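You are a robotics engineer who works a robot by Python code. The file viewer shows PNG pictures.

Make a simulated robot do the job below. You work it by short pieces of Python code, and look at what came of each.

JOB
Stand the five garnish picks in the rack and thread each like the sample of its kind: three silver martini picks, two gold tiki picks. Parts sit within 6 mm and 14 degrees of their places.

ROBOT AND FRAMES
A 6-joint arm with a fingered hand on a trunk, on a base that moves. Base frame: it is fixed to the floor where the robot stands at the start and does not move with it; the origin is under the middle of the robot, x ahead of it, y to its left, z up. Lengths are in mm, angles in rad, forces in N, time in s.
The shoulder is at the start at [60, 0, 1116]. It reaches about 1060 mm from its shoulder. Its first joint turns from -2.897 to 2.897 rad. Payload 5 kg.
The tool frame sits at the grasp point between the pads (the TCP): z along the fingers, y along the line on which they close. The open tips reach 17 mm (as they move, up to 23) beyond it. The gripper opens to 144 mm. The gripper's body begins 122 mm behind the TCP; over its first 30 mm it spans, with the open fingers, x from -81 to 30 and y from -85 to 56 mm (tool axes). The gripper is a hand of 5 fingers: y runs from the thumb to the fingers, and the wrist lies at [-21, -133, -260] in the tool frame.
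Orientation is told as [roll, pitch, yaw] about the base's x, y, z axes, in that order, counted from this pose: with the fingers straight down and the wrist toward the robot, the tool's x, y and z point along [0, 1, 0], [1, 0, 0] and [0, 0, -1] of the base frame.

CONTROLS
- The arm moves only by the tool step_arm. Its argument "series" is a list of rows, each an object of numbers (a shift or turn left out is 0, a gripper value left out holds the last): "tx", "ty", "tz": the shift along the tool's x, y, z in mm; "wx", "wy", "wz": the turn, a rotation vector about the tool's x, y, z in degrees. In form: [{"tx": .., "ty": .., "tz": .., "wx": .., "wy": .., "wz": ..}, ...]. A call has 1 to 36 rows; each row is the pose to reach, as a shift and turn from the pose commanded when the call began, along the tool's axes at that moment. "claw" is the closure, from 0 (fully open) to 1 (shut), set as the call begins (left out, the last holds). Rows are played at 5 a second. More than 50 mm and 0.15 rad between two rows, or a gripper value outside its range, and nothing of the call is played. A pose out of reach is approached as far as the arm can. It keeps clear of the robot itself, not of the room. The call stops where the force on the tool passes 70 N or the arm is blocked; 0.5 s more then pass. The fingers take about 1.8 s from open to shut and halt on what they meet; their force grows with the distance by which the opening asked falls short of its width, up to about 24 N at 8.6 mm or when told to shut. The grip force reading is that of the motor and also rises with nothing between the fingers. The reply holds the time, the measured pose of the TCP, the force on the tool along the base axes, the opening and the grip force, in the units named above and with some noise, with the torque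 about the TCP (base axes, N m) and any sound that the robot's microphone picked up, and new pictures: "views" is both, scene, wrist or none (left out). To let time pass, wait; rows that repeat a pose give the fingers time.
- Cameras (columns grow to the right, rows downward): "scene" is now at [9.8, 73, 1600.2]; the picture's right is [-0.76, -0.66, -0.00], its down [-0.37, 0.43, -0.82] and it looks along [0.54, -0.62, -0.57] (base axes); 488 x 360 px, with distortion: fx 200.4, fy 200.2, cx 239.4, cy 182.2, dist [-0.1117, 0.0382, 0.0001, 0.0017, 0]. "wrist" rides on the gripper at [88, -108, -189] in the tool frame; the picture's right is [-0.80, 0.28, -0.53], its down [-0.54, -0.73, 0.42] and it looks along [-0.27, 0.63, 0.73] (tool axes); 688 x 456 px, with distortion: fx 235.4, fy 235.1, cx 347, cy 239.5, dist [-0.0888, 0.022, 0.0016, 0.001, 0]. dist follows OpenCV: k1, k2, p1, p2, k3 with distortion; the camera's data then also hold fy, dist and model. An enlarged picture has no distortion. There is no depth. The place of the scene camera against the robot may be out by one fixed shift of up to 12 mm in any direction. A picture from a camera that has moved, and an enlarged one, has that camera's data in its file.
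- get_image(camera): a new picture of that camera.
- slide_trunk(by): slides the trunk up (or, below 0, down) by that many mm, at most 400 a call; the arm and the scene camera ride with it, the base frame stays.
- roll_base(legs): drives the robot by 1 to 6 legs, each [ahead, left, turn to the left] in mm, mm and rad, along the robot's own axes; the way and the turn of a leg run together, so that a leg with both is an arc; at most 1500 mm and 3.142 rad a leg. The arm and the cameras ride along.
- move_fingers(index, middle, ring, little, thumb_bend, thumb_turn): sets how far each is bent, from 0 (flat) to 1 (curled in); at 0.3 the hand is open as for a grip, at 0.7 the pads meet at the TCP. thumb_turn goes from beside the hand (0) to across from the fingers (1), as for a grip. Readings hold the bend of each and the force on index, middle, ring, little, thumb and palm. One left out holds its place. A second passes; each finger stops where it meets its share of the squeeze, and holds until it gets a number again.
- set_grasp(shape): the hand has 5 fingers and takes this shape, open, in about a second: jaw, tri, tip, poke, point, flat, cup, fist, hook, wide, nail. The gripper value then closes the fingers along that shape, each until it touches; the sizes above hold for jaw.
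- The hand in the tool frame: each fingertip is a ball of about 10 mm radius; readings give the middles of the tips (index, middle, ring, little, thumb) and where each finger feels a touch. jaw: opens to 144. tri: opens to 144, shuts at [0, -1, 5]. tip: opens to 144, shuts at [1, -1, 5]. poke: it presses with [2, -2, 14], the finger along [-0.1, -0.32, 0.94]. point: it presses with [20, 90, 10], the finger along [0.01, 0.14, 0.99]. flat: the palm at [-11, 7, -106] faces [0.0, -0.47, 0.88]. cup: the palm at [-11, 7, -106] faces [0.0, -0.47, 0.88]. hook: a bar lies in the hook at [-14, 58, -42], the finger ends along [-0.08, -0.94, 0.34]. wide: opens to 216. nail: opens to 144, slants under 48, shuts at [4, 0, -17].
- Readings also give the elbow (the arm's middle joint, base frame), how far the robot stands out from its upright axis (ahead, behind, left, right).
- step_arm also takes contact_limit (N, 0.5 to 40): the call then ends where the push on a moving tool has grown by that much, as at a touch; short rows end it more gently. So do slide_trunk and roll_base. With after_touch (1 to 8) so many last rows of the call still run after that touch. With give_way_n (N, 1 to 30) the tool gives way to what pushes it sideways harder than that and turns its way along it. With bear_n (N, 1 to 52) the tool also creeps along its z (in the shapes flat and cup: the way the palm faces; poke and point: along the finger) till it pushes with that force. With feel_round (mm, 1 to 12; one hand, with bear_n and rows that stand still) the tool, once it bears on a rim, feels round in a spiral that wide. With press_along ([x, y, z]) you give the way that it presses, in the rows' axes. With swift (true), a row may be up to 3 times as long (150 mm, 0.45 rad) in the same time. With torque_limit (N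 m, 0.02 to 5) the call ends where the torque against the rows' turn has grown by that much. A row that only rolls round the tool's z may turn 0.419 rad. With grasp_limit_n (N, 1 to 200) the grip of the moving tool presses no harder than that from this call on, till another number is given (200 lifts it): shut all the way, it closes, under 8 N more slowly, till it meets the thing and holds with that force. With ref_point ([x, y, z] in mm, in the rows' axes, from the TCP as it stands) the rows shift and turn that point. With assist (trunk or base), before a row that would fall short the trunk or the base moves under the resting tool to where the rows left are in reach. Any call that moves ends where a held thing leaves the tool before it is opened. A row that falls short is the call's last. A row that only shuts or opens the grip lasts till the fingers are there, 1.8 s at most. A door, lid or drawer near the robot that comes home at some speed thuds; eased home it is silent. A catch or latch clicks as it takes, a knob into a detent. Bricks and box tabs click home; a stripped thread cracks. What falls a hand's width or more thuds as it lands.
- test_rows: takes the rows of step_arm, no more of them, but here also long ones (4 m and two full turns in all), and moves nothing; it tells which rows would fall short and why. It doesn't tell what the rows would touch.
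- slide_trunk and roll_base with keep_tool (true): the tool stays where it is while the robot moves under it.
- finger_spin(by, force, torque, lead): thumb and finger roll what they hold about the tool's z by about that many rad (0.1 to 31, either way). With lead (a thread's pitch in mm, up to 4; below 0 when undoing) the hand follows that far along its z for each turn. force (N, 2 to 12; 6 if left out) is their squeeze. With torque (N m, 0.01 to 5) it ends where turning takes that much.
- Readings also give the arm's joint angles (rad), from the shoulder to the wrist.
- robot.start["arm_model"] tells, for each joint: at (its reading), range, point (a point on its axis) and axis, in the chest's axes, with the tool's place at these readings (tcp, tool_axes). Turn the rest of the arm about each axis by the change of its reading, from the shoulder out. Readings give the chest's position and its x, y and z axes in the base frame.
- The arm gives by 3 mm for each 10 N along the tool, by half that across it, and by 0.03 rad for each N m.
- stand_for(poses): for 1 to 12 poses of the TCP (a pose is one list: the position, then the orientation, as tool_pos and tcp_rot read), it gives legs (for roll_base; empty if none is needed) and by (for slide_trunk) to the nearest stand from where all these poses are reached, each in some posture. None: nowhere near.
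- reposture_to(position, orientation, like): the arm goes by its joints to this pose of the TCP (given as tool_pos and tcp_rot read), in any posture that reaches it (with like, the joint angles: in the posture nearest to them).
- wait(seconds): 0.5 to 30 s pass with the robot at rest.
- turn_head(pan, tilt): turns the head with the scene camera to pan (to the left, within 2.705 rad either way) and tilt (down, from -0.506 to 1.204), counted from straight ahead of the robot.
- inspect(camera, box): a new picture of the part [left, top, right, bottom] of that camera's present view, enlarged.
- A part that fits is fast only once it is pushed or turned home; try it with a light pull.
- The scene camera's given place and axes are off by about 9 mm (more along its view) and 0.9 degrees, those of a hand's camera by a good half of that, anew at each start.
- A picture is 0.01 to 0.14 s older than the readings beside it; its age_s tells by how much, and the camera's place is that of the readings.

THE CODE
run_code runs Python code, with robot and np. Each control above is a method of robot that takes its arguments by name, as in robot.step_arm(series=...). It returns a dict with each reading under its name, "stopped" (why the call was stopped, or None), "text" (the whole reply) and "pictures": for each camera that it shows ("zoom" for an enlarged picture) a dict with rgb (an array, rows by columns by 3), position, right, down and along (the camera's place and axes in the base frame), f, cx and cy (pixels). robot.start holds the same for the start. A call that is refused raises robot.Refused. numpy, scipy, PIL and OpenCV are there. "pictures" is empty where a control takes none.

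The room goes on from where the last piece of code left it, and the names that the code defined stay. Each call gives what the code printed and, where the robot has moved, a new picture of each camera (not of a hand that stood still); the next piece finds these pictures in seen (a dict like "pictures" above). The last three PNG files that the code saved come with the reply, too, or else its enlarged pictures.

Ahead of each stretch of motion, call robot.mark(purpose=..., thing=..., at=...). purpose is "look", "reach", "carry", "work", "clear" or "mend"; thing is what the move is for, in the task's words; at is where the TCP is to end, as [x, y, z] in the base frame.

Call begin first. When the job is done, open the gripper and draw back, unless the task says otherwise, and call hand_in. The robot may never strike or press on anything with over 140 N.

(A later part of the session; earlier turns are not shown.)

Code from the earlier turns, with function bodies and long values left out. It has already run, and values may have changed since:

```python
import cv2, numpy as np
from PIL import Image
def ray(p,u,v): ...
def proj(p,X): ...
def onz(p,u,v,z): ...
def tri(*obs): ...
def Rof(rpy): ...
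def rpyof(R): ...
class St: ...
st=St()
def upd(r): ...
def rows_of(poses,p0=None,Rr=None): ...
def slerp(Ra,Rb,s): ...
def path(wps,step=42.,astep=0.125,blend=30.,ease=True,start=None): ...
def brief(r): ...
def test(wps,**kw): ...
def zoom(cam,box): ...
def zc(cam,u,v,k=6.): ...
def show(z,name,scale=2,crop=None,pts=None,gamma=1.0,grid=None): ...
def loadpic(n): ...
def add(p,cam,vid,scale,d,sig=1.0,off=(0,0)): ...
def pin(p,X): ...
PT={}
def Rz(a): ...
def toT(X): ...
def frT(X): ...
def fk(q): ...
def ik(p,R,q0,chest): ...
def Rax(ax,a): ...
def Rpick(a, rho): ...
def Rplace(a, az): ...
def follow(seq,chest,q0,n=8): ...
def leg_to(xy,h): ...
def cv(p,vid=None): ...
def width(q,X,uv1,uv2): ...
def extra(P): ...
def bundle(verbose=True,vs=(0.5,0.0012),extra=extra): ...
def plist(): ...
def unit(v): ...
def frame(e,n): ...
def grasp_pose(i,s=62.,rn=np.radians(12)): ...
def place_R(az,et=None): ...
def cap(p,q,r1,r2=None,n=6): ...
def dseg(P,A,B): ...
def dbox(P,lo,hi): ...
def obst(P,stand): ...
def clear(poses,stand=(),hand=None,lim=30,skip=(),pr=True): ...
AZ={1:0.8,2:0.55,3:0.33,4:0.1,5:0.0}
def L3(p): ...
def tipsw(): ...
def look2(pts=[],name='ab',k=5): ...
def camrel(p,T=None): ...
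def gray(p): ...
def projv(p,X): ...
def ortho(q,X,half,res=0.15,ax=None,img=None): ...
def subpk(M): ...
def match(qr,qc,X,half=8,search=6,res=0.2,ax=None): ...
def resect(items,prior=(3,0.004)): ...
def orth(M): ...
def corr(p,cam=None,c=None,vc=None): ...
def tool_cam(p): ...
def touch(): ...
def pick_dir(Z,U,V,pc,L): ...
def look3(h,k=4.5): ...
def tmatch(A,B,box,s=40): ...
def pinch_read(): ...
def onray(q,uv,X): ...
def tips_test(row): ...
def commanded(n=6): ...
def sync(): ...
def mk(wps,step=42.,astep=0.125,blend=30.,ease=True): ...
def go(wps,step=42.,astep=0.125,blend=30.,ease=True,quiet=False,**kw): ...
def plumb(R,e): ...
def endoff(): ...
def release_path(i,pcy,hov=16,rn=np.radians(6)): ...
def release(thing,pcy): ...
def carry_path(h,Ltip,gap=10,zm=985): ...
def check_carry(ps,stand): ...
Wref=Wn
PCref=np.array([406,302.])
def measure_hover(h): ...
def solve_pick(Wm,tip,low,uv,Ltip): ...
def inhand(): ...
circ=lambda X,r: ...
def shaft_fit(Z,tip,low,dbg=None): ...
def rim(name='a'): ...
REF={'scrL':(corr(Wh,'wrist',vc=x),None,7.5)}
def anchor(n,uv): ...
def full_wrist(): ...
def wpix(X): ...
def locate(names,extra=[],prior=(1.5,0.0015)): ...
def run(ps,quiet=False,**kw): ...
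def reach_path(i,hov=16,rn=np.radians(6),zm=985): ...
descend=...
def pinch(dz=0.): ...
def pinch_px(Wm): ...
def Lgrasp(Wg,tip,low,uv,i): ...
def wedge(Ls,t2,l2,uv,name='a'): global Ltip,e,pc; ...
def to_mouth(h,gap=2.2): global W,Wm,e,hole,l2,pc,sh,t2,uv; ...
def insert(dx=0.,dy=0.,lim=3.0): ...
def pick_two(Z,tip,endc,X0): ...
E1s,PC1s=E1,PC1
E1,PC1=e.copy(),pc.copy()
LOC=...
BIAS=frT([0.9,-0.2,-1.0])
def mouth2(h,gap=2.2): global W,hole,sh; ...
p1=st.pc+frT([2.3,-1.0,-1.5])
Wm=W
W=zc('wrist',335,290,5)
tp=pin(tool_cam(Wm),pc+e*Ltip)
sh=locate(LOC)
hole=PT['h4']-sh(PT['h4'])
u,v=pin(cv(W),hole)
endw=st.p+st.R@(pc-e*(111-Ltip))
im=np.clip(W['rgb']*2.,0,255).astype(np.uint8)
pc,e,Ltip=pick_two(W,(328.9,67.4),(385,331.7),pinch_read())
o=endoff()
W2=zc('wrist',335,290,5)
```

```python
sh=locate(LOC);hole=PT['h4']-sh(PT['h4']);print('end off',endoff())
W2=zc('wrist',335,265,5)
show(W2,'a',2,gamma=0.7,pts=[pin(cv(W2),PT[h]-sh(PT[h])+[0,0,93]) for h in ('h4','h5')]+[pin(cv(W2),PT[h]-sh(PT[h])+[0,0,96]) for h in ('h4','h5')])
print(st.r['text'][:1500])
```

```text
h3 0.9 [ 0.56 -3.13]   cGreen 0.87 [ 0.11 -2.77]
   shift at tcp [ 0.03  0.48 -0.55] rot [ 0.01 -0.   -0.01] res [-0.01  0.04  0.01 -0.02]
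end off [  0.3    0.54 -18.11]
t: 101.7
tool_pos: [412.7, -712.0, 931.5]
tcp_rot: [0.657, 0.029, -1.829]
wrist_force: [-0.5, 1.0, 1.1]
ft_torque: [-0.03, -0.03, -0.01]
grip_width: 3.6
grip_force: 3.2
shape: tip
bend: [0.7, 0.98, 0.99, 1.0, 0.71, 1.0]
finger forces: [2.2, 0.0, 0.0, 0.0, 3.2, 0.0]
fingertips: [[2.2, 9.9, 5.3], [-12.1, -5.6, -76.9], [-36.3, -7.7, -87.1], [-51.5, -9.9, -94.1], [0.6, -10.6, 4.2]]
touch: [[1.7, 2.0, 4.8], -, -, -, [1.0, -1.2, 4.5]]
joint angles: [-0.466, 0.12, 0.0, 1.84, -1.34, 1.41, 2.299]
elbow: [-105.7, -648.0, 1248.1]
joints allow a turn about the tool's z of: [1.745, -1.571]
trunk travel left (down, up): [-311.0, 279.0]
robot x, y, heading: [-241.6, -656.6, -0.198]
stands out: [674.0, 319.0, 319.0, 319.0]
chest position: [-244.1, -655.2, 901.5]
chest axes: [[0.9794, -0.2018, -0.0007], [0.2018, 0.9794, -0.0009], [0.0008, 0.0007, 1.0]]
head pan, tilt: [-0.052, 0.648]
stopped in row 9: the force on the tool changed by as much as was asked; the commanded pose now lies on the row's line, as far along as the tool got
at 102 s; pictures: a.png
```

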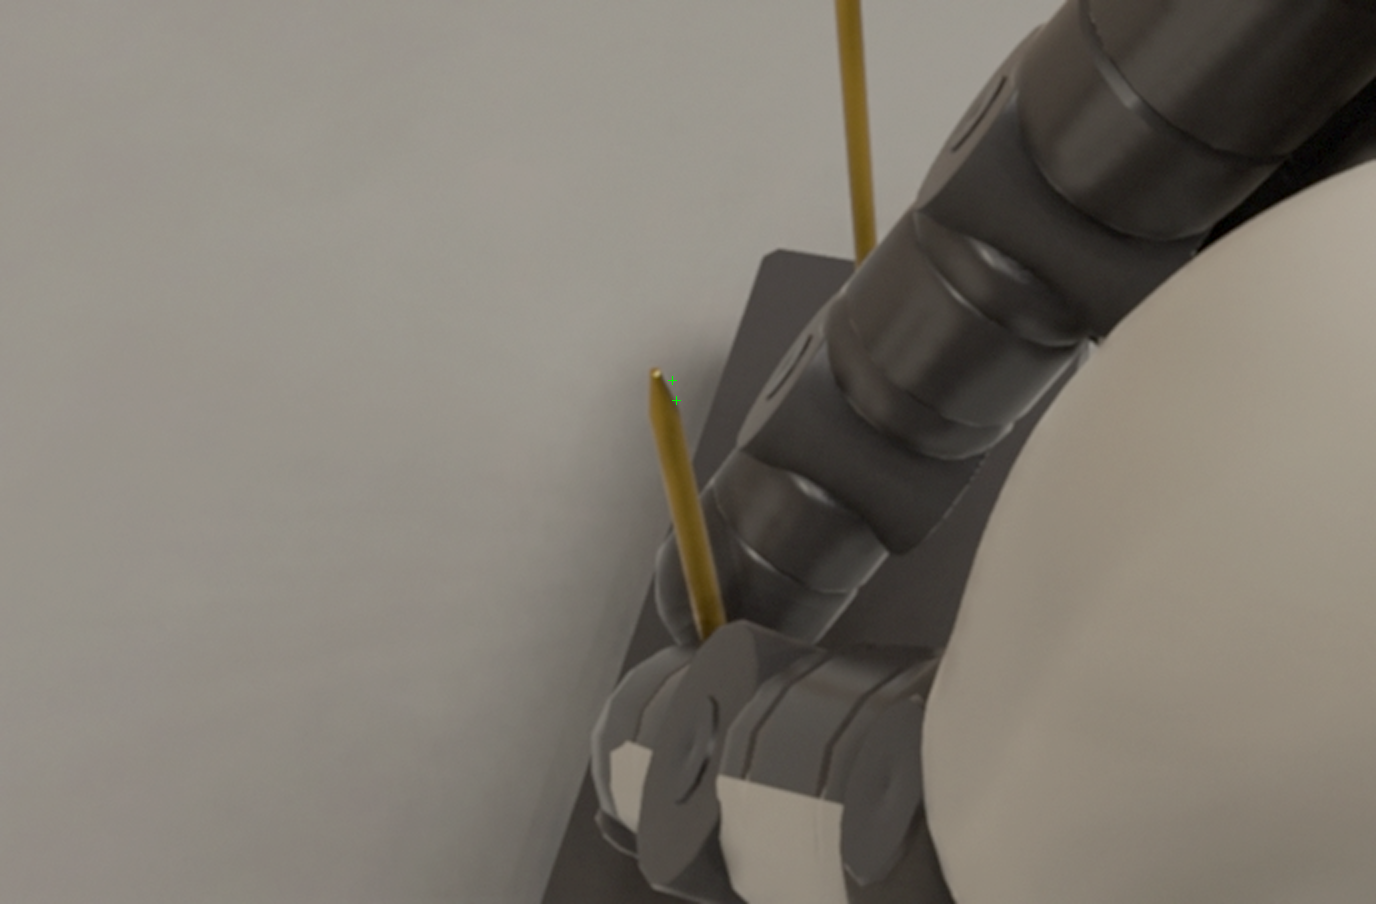

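```python
r=release('gold tiki pick',pc[1])
sh=locate(LOC)
W2=zc('wrist',330,265,4)
show(W2,'a',2,gamma=0.7,pts=[pin(cv(W2),PT[h]-sh(PT[h])+[0,0,z]) for h in ('h4','h5') for z in (13,93)])
```

```text
t 103.0 pos [381.8, -704.7, 943.2] rot [0.659, 0.028, -1.827] F [-0.1, -0.8, 0.6] w 8.3 gf 0.0 ff [0.0, 0.0, 0.0, 0.0, 0.1, 0.0] stopped None
   err [-1.1   0.41  0.13] [ 0.04 -0.02  0.24] None
   h3 0.94 [3.52 3.46]   cGreen 0.87 [1.78 4.31]
   shift at tcp [ 1.09 -0.54 -0.1 ] rot [-0.01 -0.01 -0.01] res [-0.03  0.    0.01 -0.01]
at 103 s; pictures: scene, wrist, a.png
```

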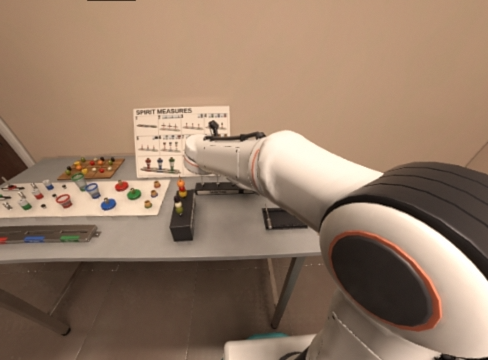

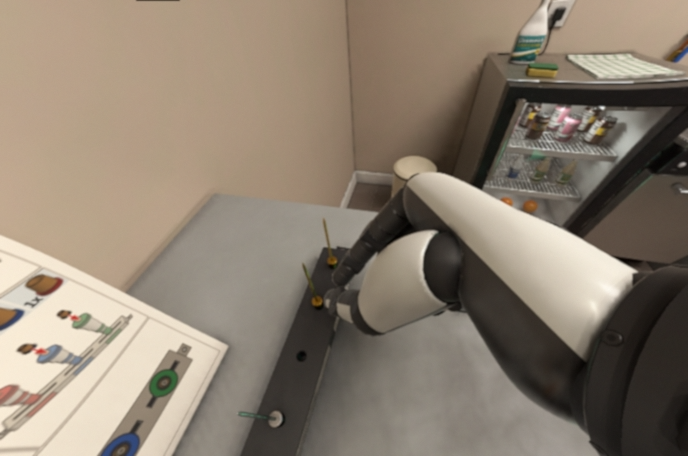

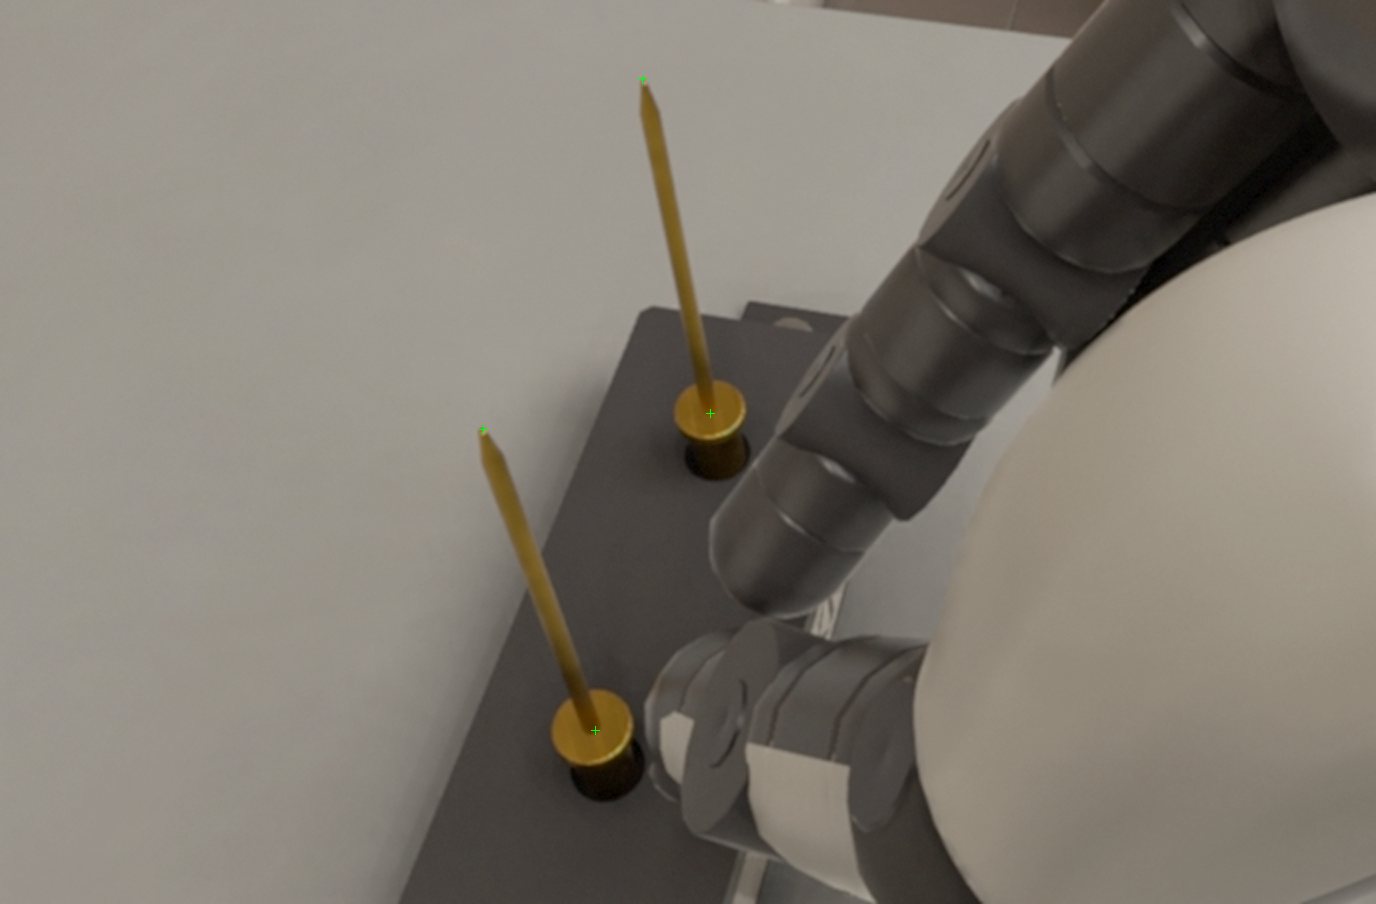

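```python
STAND=[5,1,2,4]
print(AZ,E1,PC1,E1s,PC1s,BIAS,LOC)
print(toT(PT['tip1']),toT(PT['end1']))
```

```text
{1: 0.8, 2: 0.55, 3: 0.33, 4: 0.1, 5: 0.0} [ 0.57 -0.   -0.82] [ 1.95 -0.3   5.42] [ 0.78 -0.04 -0.62] [ 1.1 -2.6  5.9] [ 0.84 -0.38 -1.  ] ['h3', 'cBlue', 'cGreen']
[ 448.7  -664.56  876.45] [ 336.79 -663.1   877.16]
at 103 s; pictures: none, as the robot has not moved
```

```python
E1,PC1=E1s.copy(),PC1s.copy()
ps,pg,Rg=reach_path(1,rn=np.radians(5))
clear(ps,STAND,lim=45);print(len(ps),robot.test_rows(series=rows_of(ps,st.pc,st.Rc))['text'].split('\n')[0]);print(toT(pg),rpyof(Rg))
for az in (0.1,0.2,0.3,0.4,0.5):
  for Ee in (E1s,np.array([0.6,0,-0.8])):
    R2=place_R(az,Ee);p2=PT['h3']+[0,0,112-50-20]-R2@PC1
    print(az,Ee,end='');clear([(p2,R2),(p2+[0,0,15],R2),(p2+[0,0,30],R2)],STAND,lim=45)
```

```text
clear {'pick4': (26, 'thumb'), 'table': (24, 'index')}
12 every row is in reach
[ 401.61 -664.45  882.02] [-0.62 -0.02 -1.82]
0.1 [ 0.78 -0.04 -0.62]   clear {'rack': (34, 'thumb'), 'pick2': (29, 'thumb'), 'pick4': (24, 'index'), 'table': (45, 'curl'), 'martTip': (14, 'wrist')}
0.1 [ 0.6  0.  -0.8]   clear {'rack': (34, 'thumb'), 'pick2': (24, 'thumb'), 'pick4': (18, 'index')}
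0.2 [ 0.78 -0.04 -0.62]   clear {'rack': (34, 'thumb'), 'pick2': (32, 'thumb'), 'pick4': (20, 'index'), 'table': (45, 'curl'), 'martTip': (32, 'wrist')}
0.2 [ 0.6  0.  -0.8]   clear {'rack': (34, 'thumb'), 'pick2': (28, 'thumb'), 'pick4': (14, 'index')}
0.3 [ 0.78 -0.04 -0.62]   clear {'rack': (34, 'thumb'), 'pick2': (35, 'thumb'), 'pick4': (15, 'index'), 'table': (45, 'curl')}
0.3 [ 0.6  0.  -0.8]   clear {'rack': (34, 'thumb'), 'pick2': (32, 'thumb'), 'pick4': (9, 'index')}
0.4 [ 0.78 -0.04 -0.62]   clear {'rack': (34, 'thumb'), 'pick2': (37, 'thumb'), 'pick4': (10, 'index'), 'table': (45, 'curl')}
0.4 [ 0.6  0.  -0.8]   clear {'rack': (34, 'thumb'), 'pick2': (34, 'thumb'), 'pick4': (5, 'index')}
0.5 [ 0.78 -0.04 -0.62]   clear {'rack': (34, 'thumb'), 'pick2': (39, 'thumb'), 'pick4': (4, 'index'), 'table': (45, 'curl')}
0.5 [ 0.6  0.  -0.8]   clear {'rack': (34, 'thumb'), 'pick2': (37, 'thumb'), 'pick4': (1, 'index')}
at 103 s; pictures: scene, wrist
```

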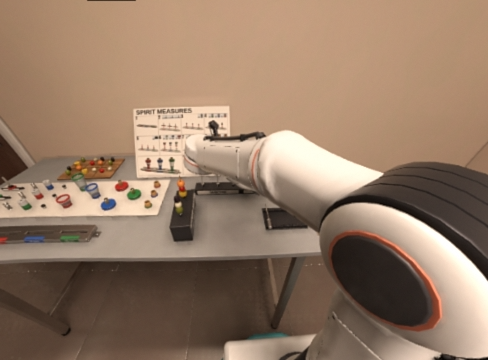

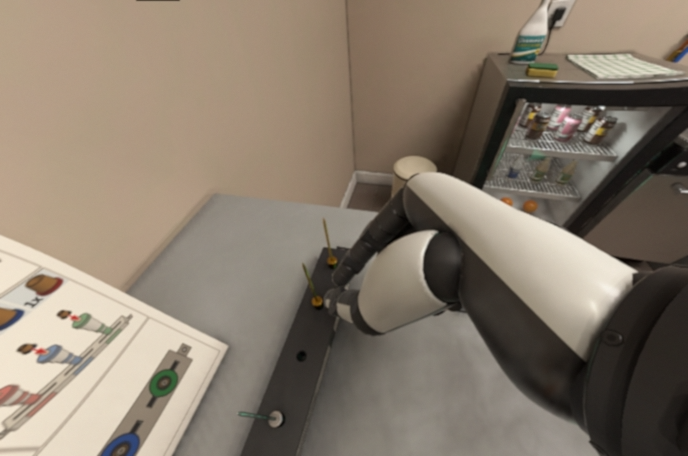

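```python
AZ[3]=0.2
robot.mark(purpose='reach',thing='silver martini pick',at=L3(pg))
r=run(ps)
Z=zc('wrist',325,290,4)
ax1=unit(PT['tip1']-PT['end1'])
show(Z,'a',2,gamma=0.7,pts=[pin(cv(Z),PT['end1']+ax1*s) for s in (0,15,32,50,62,80,95,112)])
```

```text
t 105.9 pos [259.9, -731.1, 897.7] rot [-0.621, -0.02, -1.816] F [0.0, 0.5, 0.7] w 6.4 gf 0.0 ff [0.0, 0.1, 0.0, 0.0, 0.1, 0.1] stopped None
   err [ 1.68  1.57 -0.32] [-0.24  0.14  0.02] None
at 106 s; pictures: scene, wrist, a.png
```

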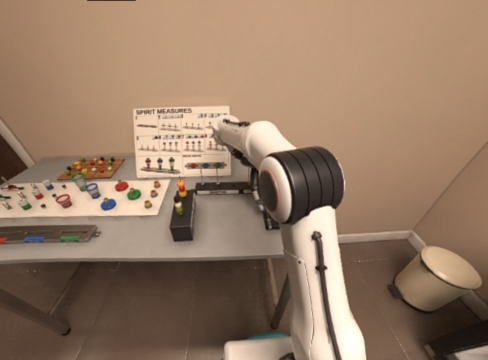

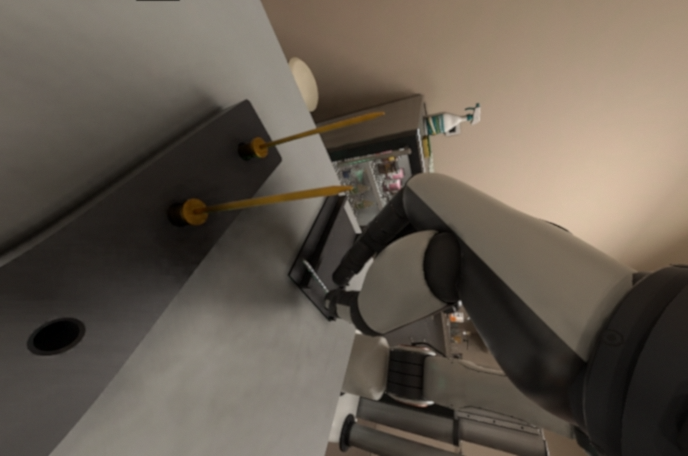

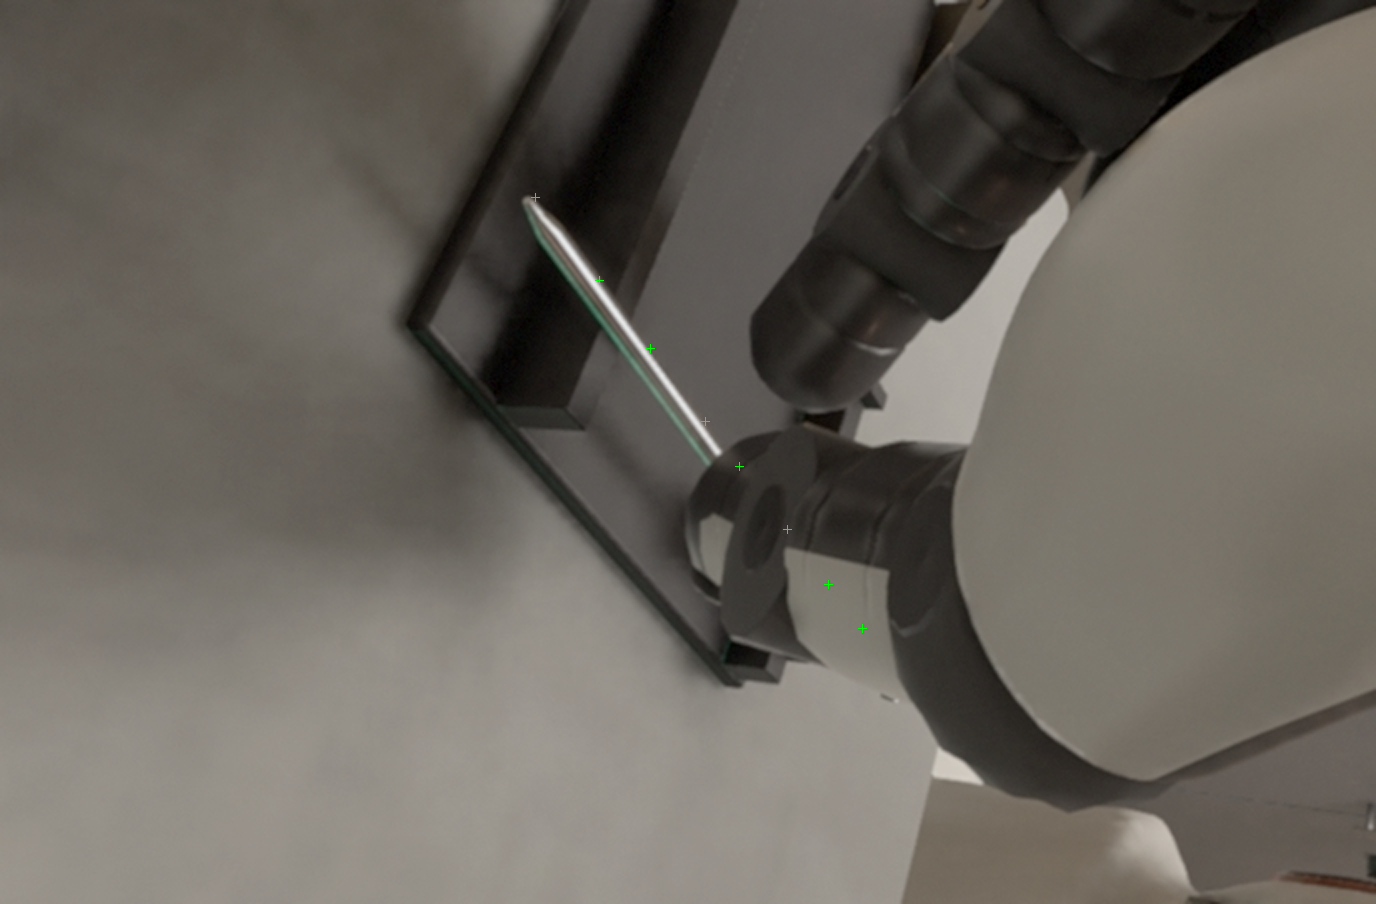

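```python
print(list(REF.keys()),list(PT.keys()))
for n in PT:
    u,v=wpix(PT[n])
    if 0<u<688 and 0<v<456: print(n,np.round([u,v],1),toT(PT[n]))
Z=zc('wrist',280,200,2.5)
show(Z,'a',2,gamma=0.7,pts=[pin(cv(Z),PT[h]+[0,0,z]) for h in ('h4','h5') for z in (13,93)]+[pin(cv(Z),PT[n]) for n in PT if n.startswith('tr')])
```

```text
['scrL', 'cRed', 'cBlue', 'cGreen', 'h1', 'h2', 'h3', 'h4', 'h5'] ['cTL', 'cTR', 'cBL', 'bdNR', 'bdFR', 'bdNL', 'onionR', 'cherryR', 'orangeL', 'onionM', 'matN', 'matF', 'corkR', 'corkB', 'corkG', 'cRed', 'cX1', 'cX2', 'cX3', 'tikiTip', 'blkNL', 'blkNR', 'blkFL', 'cBR', 'cBlue', 'cGreen', 'cX4', 'cX5', 'martTip', 'h1', 'h2', 'h3', 'h4', 'h5', 'scrL', 'lMa', 'tip2', 'tip3', 'tip4', 'tip5', 'trayFL', 'scrR', 'tip1', 'c1', 'c2', 'c3', 'c4', 'c5', 'lMb', 'lMc', 'lTa', 'lTd', 'lTb', 'lTc', 'lMd', 'end1', 'end2', 'end3', 'end4', 'end5']
cTL [386.2 151.3] [ 809.1  -126.45 1123.97]
cTR [310.2 393.6] [ 803.05 -546.11 1124.22]
bdFR [522.5 108.1] [833.2    4.32 864.09]
onionR [518.9  42.3] [720.96  26.15 878.  ]
cherryR [515.5  27.6] [703.43  59.13 878.99]
orangeL [500.4  36.7] [735.62 190.75 880.83]
onionM [510.2  31.5] [714.98 102.49 878.73]
cRed [640.1 104. ] [ 677.94 -381.87  903.31]
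cX1 [523.5 127.7] [ 703.22 -335.25  946.24]
cX2 [427.8 250.9] [ 740.9  -436.05 1025.51]
cX4 [434.6 137. ] [ 746.13 -234.65 1024.38]
cX5 [501.2  91. ] [ 705.59 -234.43  947.14]
h3 [ 61.9 335.4] [ 553.51 -552.2   884.41]
h4 [180.8 214.9] [ 552.56 -612.31  884.4 ]
h5 [245.4 152. ] [ 551.56 -672.24  884.4 ]
tip2 [314.5 236.7] [ 447.96 -692.01  876.45]
tip3 [323.6 217.2] [ 447.56 -720.1   876.4 ]
tip4 [331.8 200. ] [ 447.24 -748.84  876.36]
tip5 [338.8 185.5] [ 446.78 -776.74  876.38]
trayFL [290.7 275.1] [ 440.85 -651.07  863.03]
scrR [257.3 130.7] [ 550.67 -714.47  865.35]
tip1 [303.9 258.4] [ 448.7  -664.56  876.45]
c1 [336.6 301.2] [ 369.57 -663.37  877.3 ]
c2 [343.3 280.6] [ 369.01 -691.35  877.25]
c3 [349.2 262.1] [ 368.54 -719.35  877.26]
c4 [354.5 245.5] [ 368.12 -747.36  877.21]
c5 [359.3 230.8] [ 367.62 -775.31  877.28]
lMb [159.9 312.7] [ 528.59 -572.03  880.05]
lMc [140.1 306.6] [ 530.05 -572.35  862.26]
lTa [188.4 278.7] [ 527.59 -591.59  880.8 ]
lTd [168.5 275.1] [ 529.09 -591.91  863.03]
lTb [273.5 167.8] [ 527.19 -692.14  879.5 ]
lTc [260.2 172. ] [ 526.23 -692.3   864.61]
end1 [346.4 314.1] [ 336.79 -663.1   877.16]
end2 [351.8 294.7] [ 336.54 -690.29  877.13]
end3 [356.9 276.7] [ 336.15 -718.34  877.16]
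end4 [361.6 260.2] [ 335.79 -746.81  877.14]
end5 [365.7 245.6] [ 335.3  -774.8   877.15]
at 106 s; pictures: a.png
```

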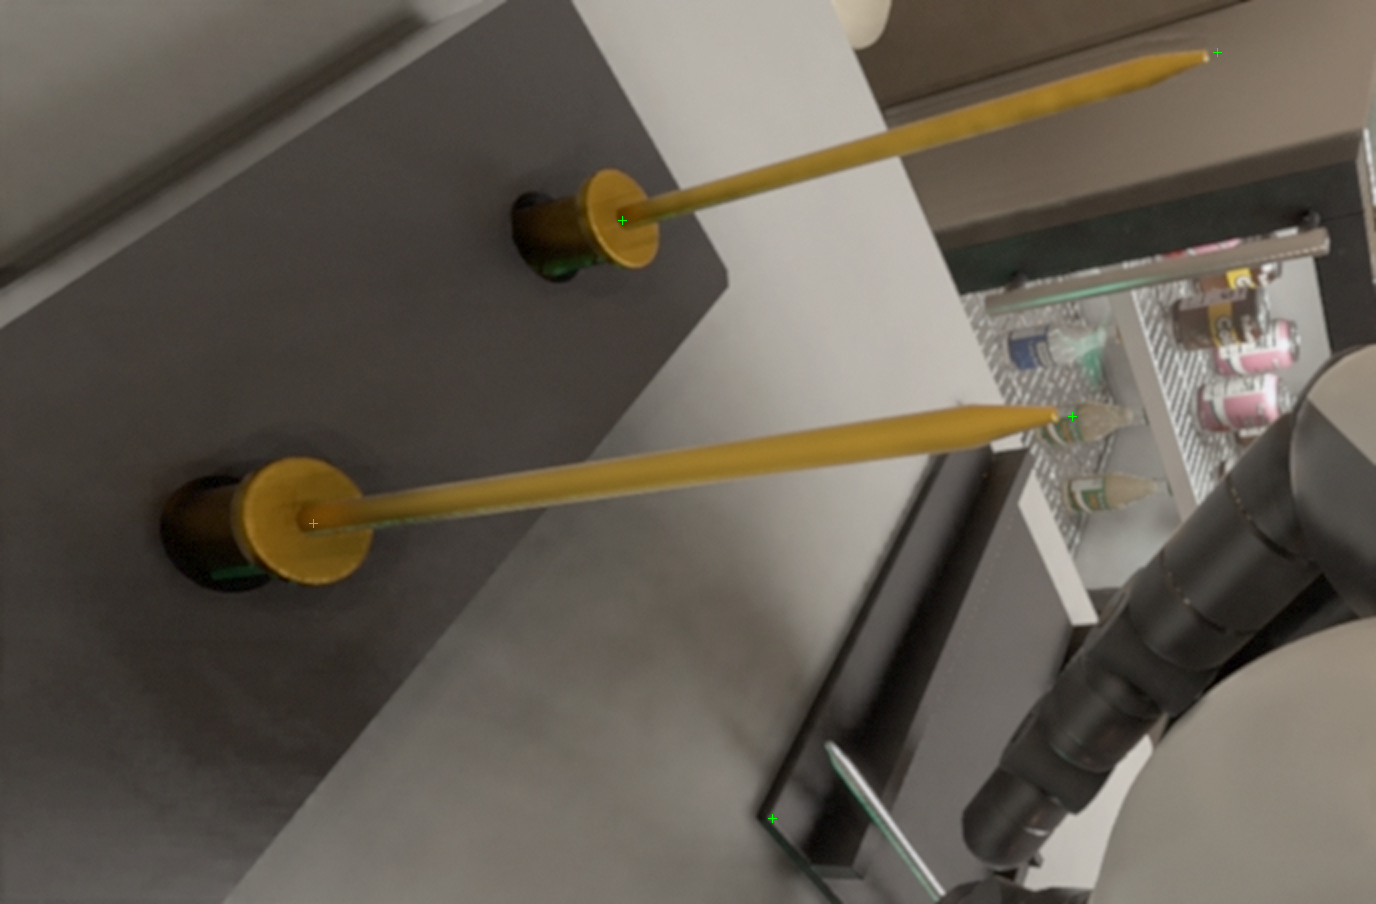

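```python
pg=pg+frT([0,0.4,0])
r=descend(pg,Rg)
if r['stopped'] is None or abs(st.p[2]-pg[2])<1.5:
    r=pinch(-0.3)
    ax1=unit(PT['tip1']-PT['end1']);L1=(PT['tip1']-(st.p+st.R@pinch_read()))@ax1;print('L1',L1,pinch_read())
Z=zc('wrist',325,275,5);show(Z,'a',2,gamma=0.7)
```

```text
t 107.0 pos [258.4, -731.2, 880.9] rot [-0.617, -0.019, -1.818] F [0.1, -0.5, 0.8] w 6.4 gf 0.0 ff [1.0, 0.0, 0.1, 0.0, 0.0, 0.0] stopped None
   err [ 0.23  0.76 -0.92] [-0.24 -0.1  -0.09] touch: [[5.3, 15.9, 17.6], -, -, -, -]
   off [ 0.23  0.76 -1.12] [[1.6, 12.9, 6.0], [-11.7, -5.1, -66.6], [-34.9, -10.3, -78.5], [-52.3, -12.1, -88.3], [-0.1, -14.2, 4.3]]
t 108.3 pos [259.5, -732.7, 880.7] rot [-0.617, -0.021, -1.816] F [0.3, -0.3, 3.1] w 0.0 gf 3.7 ff [6.6, 0.0, 0.0, 0.0, 4.2, 0.0] stopped None
   err [ 1.61 -0.48 -0.82] [-0.35 -0.07  0.02] touch: [[3.6, 4.7, 10.3], -, -, -, [0.8, -2.1, 6.8]]
[[2.4, 7.9, 7.6], [-12.3, -4.3, -76.8], [-34.2, -8.5, -87.3], [-51.6, -10.1, -94.8], [-0.3, -10.7, 5.3]]
L1 48.470078757187764 [ 1.62 -0.05  7.5 ]
at 108 s; pictures: scene, wrist, a.png
```

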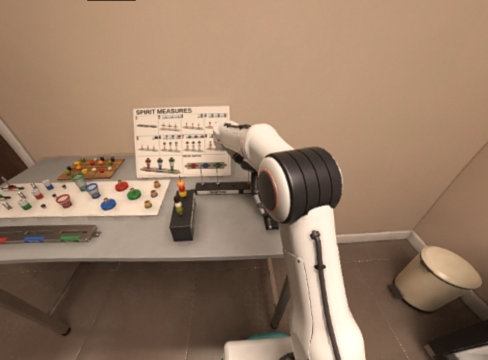

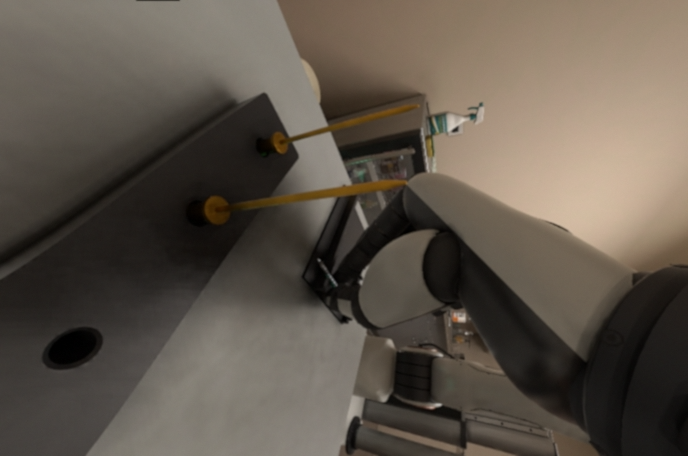

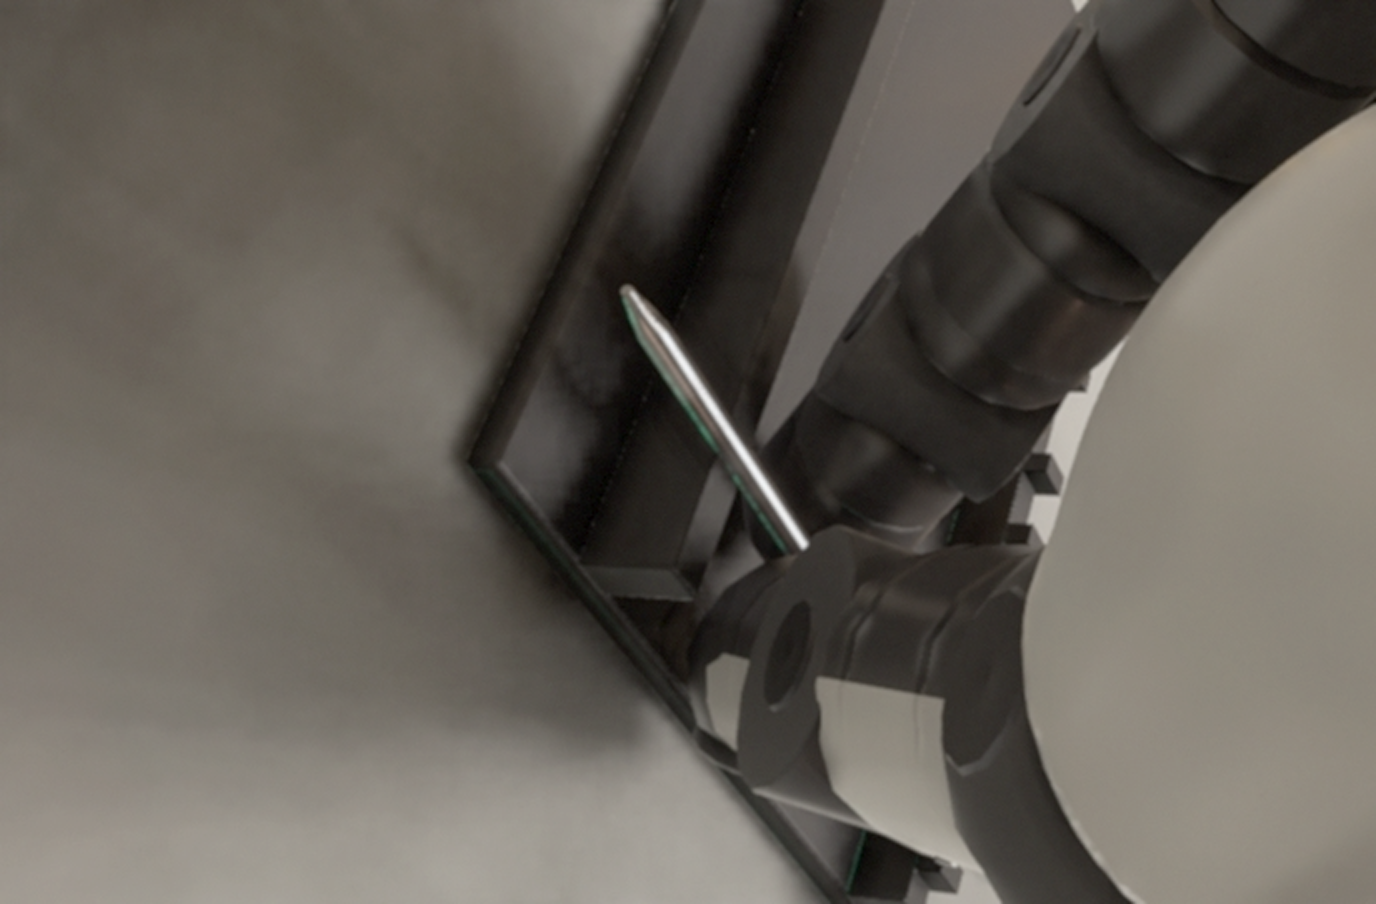

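```python
uv=pinch_px(Z);print(PCref)
t2,l2=shaft_fit(Z,(313,143),(396,271))
d=unit(l2-t2);print('dist of pinch px from shaft line',np.cross(d,uv-t2))
ft=np.array(st.r['fingertips']);print(np.linalg.norm(ft[0]-ft[4]))
show(Z,'a',4,crop=(280,120,520,380),gamma=0.6,pts=[uv,t2,l2,t2+d*180,pin(tool_cam(Z),ft[0]),pin(tool_cam(Z),ft[4])])
show(Wref,'b',4,crop=(280,120,520,380),gamma=0.6,pts=[PCref])
print(st.r['text'][:700])
```

```text
thumb [ 3.21 -9.26] 0.77 index [ 10.12 -19.76] 0.45 pinch px [412.66 287.49] read [ 1.62 -0.05  7.5 ] [404.53 287.3 ]
[406. 302.]
shaft fit [-2.55  2.33  7.79] inliers 0.91
dist of pinch px from shaft line -4.880557830807589
18.935152494764864
t: 108.3
tool_pos: [259.5, -732.7, 880.7]
tcp_rot: [-0.617, -0.021, -1.816]
wrist_force: [0.3, -0.3, 3.1]
ft_torque: [0.01, 0.01, 0.04]
grip_width: 0.0
grip_force: 3.7
shape: tip
bend: [0.67, 0.98, 0.99, 1.0, 0.7, 1.0]
finger forces: [6.6, 0.0, 0.0, 0.0, 4.2, 0.0]
fingertips: [[2.4, 7.9, 7.6], [-12.3, -4.3, -76.8], [-34.2, -8.5, -87.3], [-51.6, -10.1, -94.8], [-0.3, -10.7, 5.3]]
touch: [[3.6, 4.7, 10.3], -, -, -, [0.8, -2.1, 6.8]]
joint angles: [-0.262, 0.504, 0.0, 1.377, -1.593, 2.621, 0.557]
elbow: [20.3, -655.3, 1190.6]
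joints allow a turn about the tool's z of: [0.0, -3.316]
trunk travel left (down, up): [-311.0, 279.0]
robot x, y, heading: [-241.6, -656.7, -0.198]
stands out: [727.0, 31
at 108 s; pictures: a.png, b.png
```

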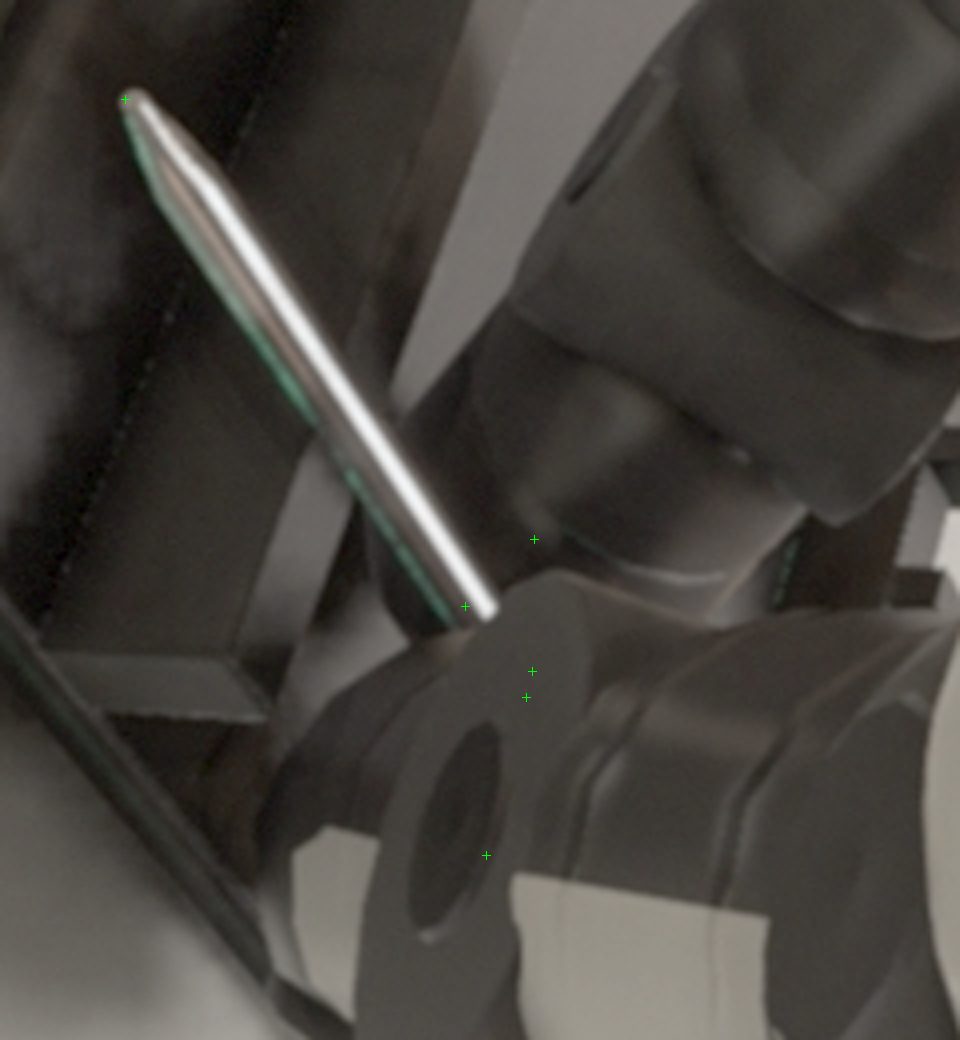

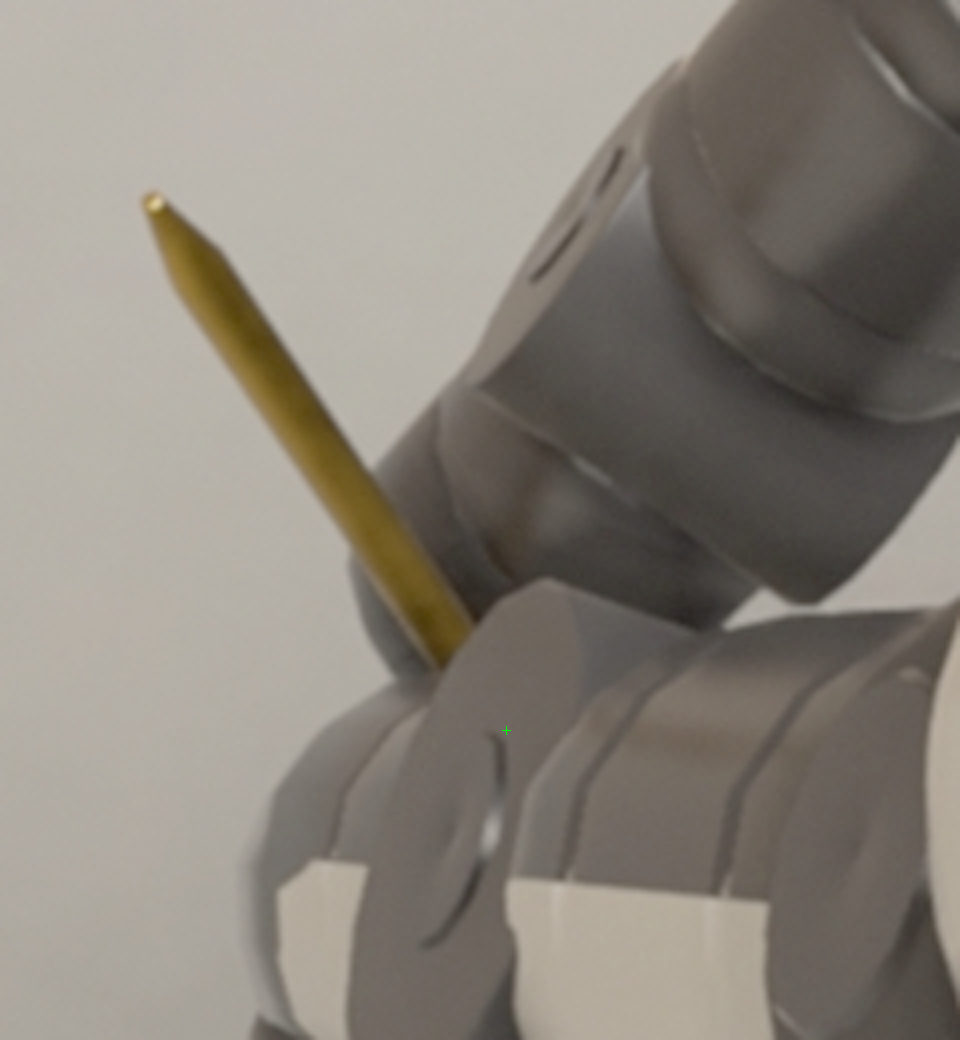

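```python
Ltip=L1+1.3
ps,p2=carry_path(3,Ltip);check_carry(ps,STAND)
robot.mark(purpose='carry',thing='silver martini pick',at=L3(p2))
r=run([(st.pc+[0,0,d],st.Rc) for d in (4,12,22)]);print(r['fingertips'])
Z=zc('wrist',325,275,5);show(Z,'a',2,gamma=0.7)
```

```text
clear {'table': (23, 'index'), 'pick4': (21, 'index'), 'pick2': (32, 'thumb')}
   clear {'rack': (10, 'pick'), 'pick4': (43, 'pick'), 'table': (34, 'pick')}
16 every row is in reach
t 109.8 pos [258.9, -731.6, 902.5] rot [-0.618, -0.022, -1.815] F [-0.6, 0.1, -0.1] w 0.0 gf 3.1 ff [3.6, 0.0, 0.1, 0.1, 3.6, 0.0] stopped None
   err [ 0.8   0.47 -1.02] [-0.39  0.    0.08] touch: [[0.3, -0.4, 5.2], -, -, -, [0.7, -2.6, 4.8]]
[[2.5, 8.3, 5.9], [-12.1, -3.6, -75.7], [-35.8, -8.0, -86.8], [-51.6, -10.1, -94.8], [0.6, -11.9, 3.8]]
at 110 s; pictures: scene, wrist, a.png
```

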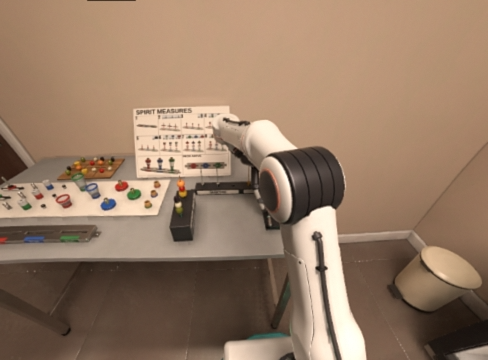

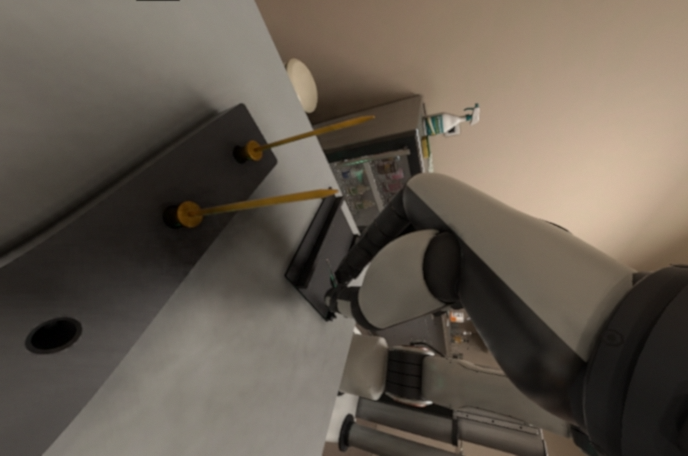

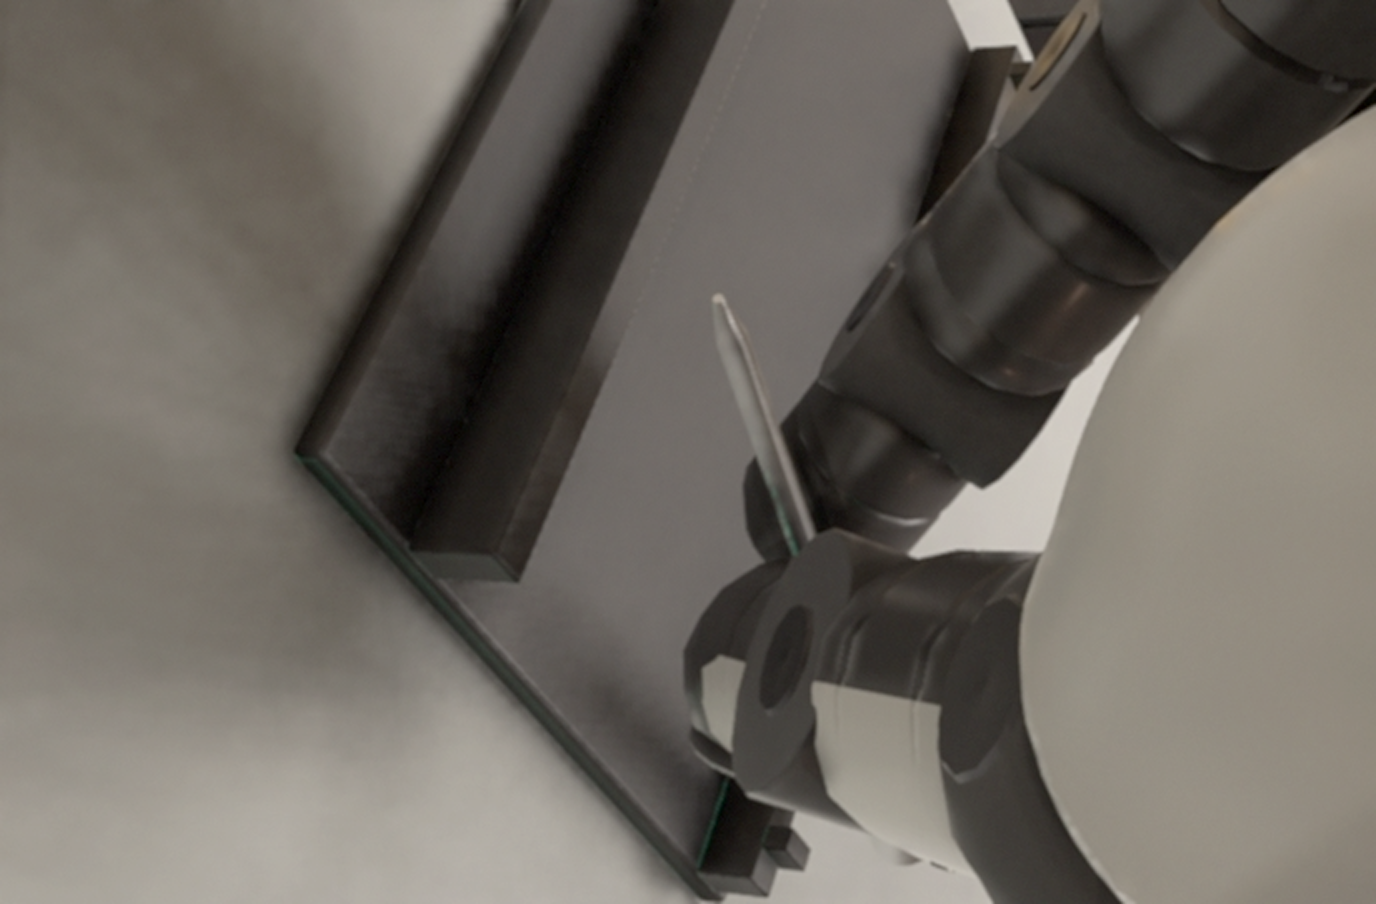

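```python
uv=pinch_px(Z);Wm=Z
t2,l2=np.array([358.5,148.]),np.array([402,272.])
for L in (48,49.8,51.5):
    pc,e=solve_pick(Z,t2,l2,uv,L)
    E=st.p+st.R@(pc-e*(112-L));print(L,'end',toT(E),'dir',toT(st.R@e),pin(tool_cam(Z),pc-e*(112-L)))
show(Z,'a',6,crop=(380,340,520,456),grid=10,gamma=0.7)
```

```text
thumb [ 1.03 -8.11] 0.76 index [ 13.33 -26.61] 0.48 pinch px [413.18 284.64] read [ 1.02 -1.65  4.92] [410.62 291.97]
pinch px [407.17 286.75] pc [ 2.13 -0.98  5.02] e [ 0.68 -0.01 -0.73] e.n -1.475145820068355 tilt [56.12 -1.14]
48 end [ 338.59 -661.4   884.32] dir [ 0.98 -0.02  0.2 ] [453.45 418.65]
pinch px [407.17 286.75] pc [ 2.13 -0.98  5.02] e [ 0.67 -0.04 -0.74] e.n -2.9979513527906883 tilt [55.93  0.29]
49.8 end [ 340.55 -662.99  883.67] dir [0.98 0.01 0.22] [450.04 408.93]
pinch px [407.17 286.75] pc [ 2.13 -0.98  5.02] e [ 0.66 -0.06 -0.75] e.n -4.307129009637101 tilt [55.73  1.52]
51.5 end [ 342.43 -664.28  883.21] dir [0.97 0.03 0.23] [447.1  400.56]
at 110 s; pictures: a.png
```

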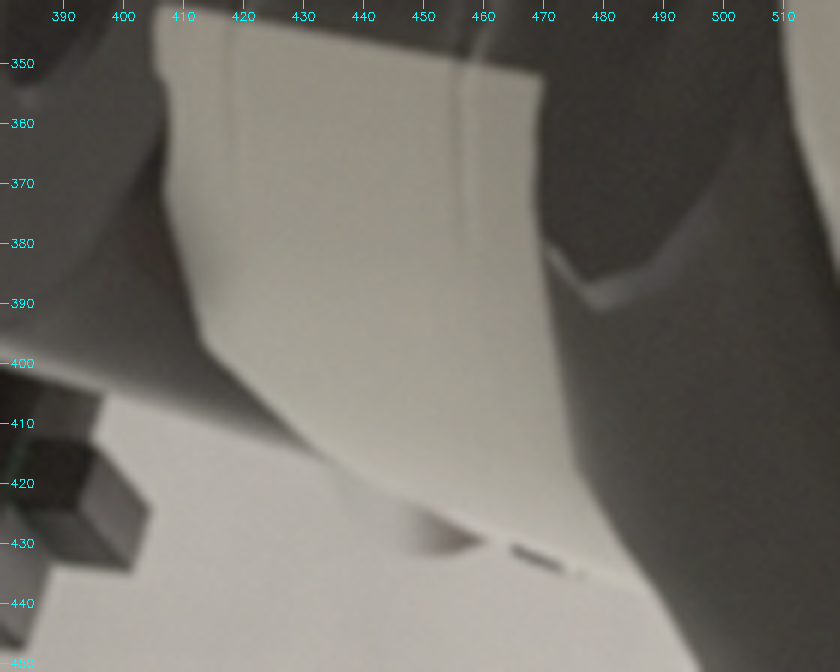

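```python
E1=unit(np.array([0.66,-0.01,-0.75]));PC1=np.array([2.,-1.,5.]);Ltip=48.3;AZ[3]=0.13
R2=place_R(AZ[3],E1);p2=PT['h3']+[0,0,112-Ltip+10]-R2@PC1
pm=0.65*st.pc+0.35*p2;pm[2]=985;pn=0.12*st.pc+0.88*p2;pn[2]=p2[2]+18
ps=mk([(st.pc+[0,0,26],slerp(st.Rc,R2,0.04)),(pm,slerp(st.Rc,R2,0.42)),(pn,slerp(st.Rc,R2,0.93)),(p2,R2)],step=30,astep=0.105,blend=25)
check_carry(ps,STAND)
PK={'pick':np.array(cap(PC1-np.array([0.5,0,-0.866])*60,PC1,6))};clear(ps[2:],STAND,hand=PK,lim=45)
r=run(ps);print(r['fingertips'])
Z=zc('wrist',335,290,5);show(Z,'a',2,gamma=0.7)
```

```text
clear {'table': (43, 'index'), 'pick4': (24, 'index'), 'pick2': (27, 'thumb')}
   clear {'rack': (12, 'pick'), 'pick4': (42, 'pick'), 'table': (36, 'pick')}
15 every row is in reach
   clear {'table': (35, 'pick'), 'rack': (11, 'pick'), 'pick4': (39, 'pick')}
t 113.2 pos [426.3, -652.3, 961.2] rot [0.721, 0.006, -1.751] F [0.8, 0.9, -0.9] w 0.0 gf 2.7 ff [4.0, 0.1, 0.1, 0.0, 4.1, 0.0] stopped None
   err [1.43 1.48 0.67] [-0.22  0.08  0.05] touch: [[1.2, -0.7, 5.1], -, -, -, [0.4, -2.0, 5.2]]
[[2.5, 8.3, 5.9], [-11.4, -4.2, -78.6], [-35.5, -8.7, -89.3], [-51.4, -9.1, -95.7], [0.5, -11.3, 4.6]]
at 113 s; pictures: scene, wrist, a.png
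```

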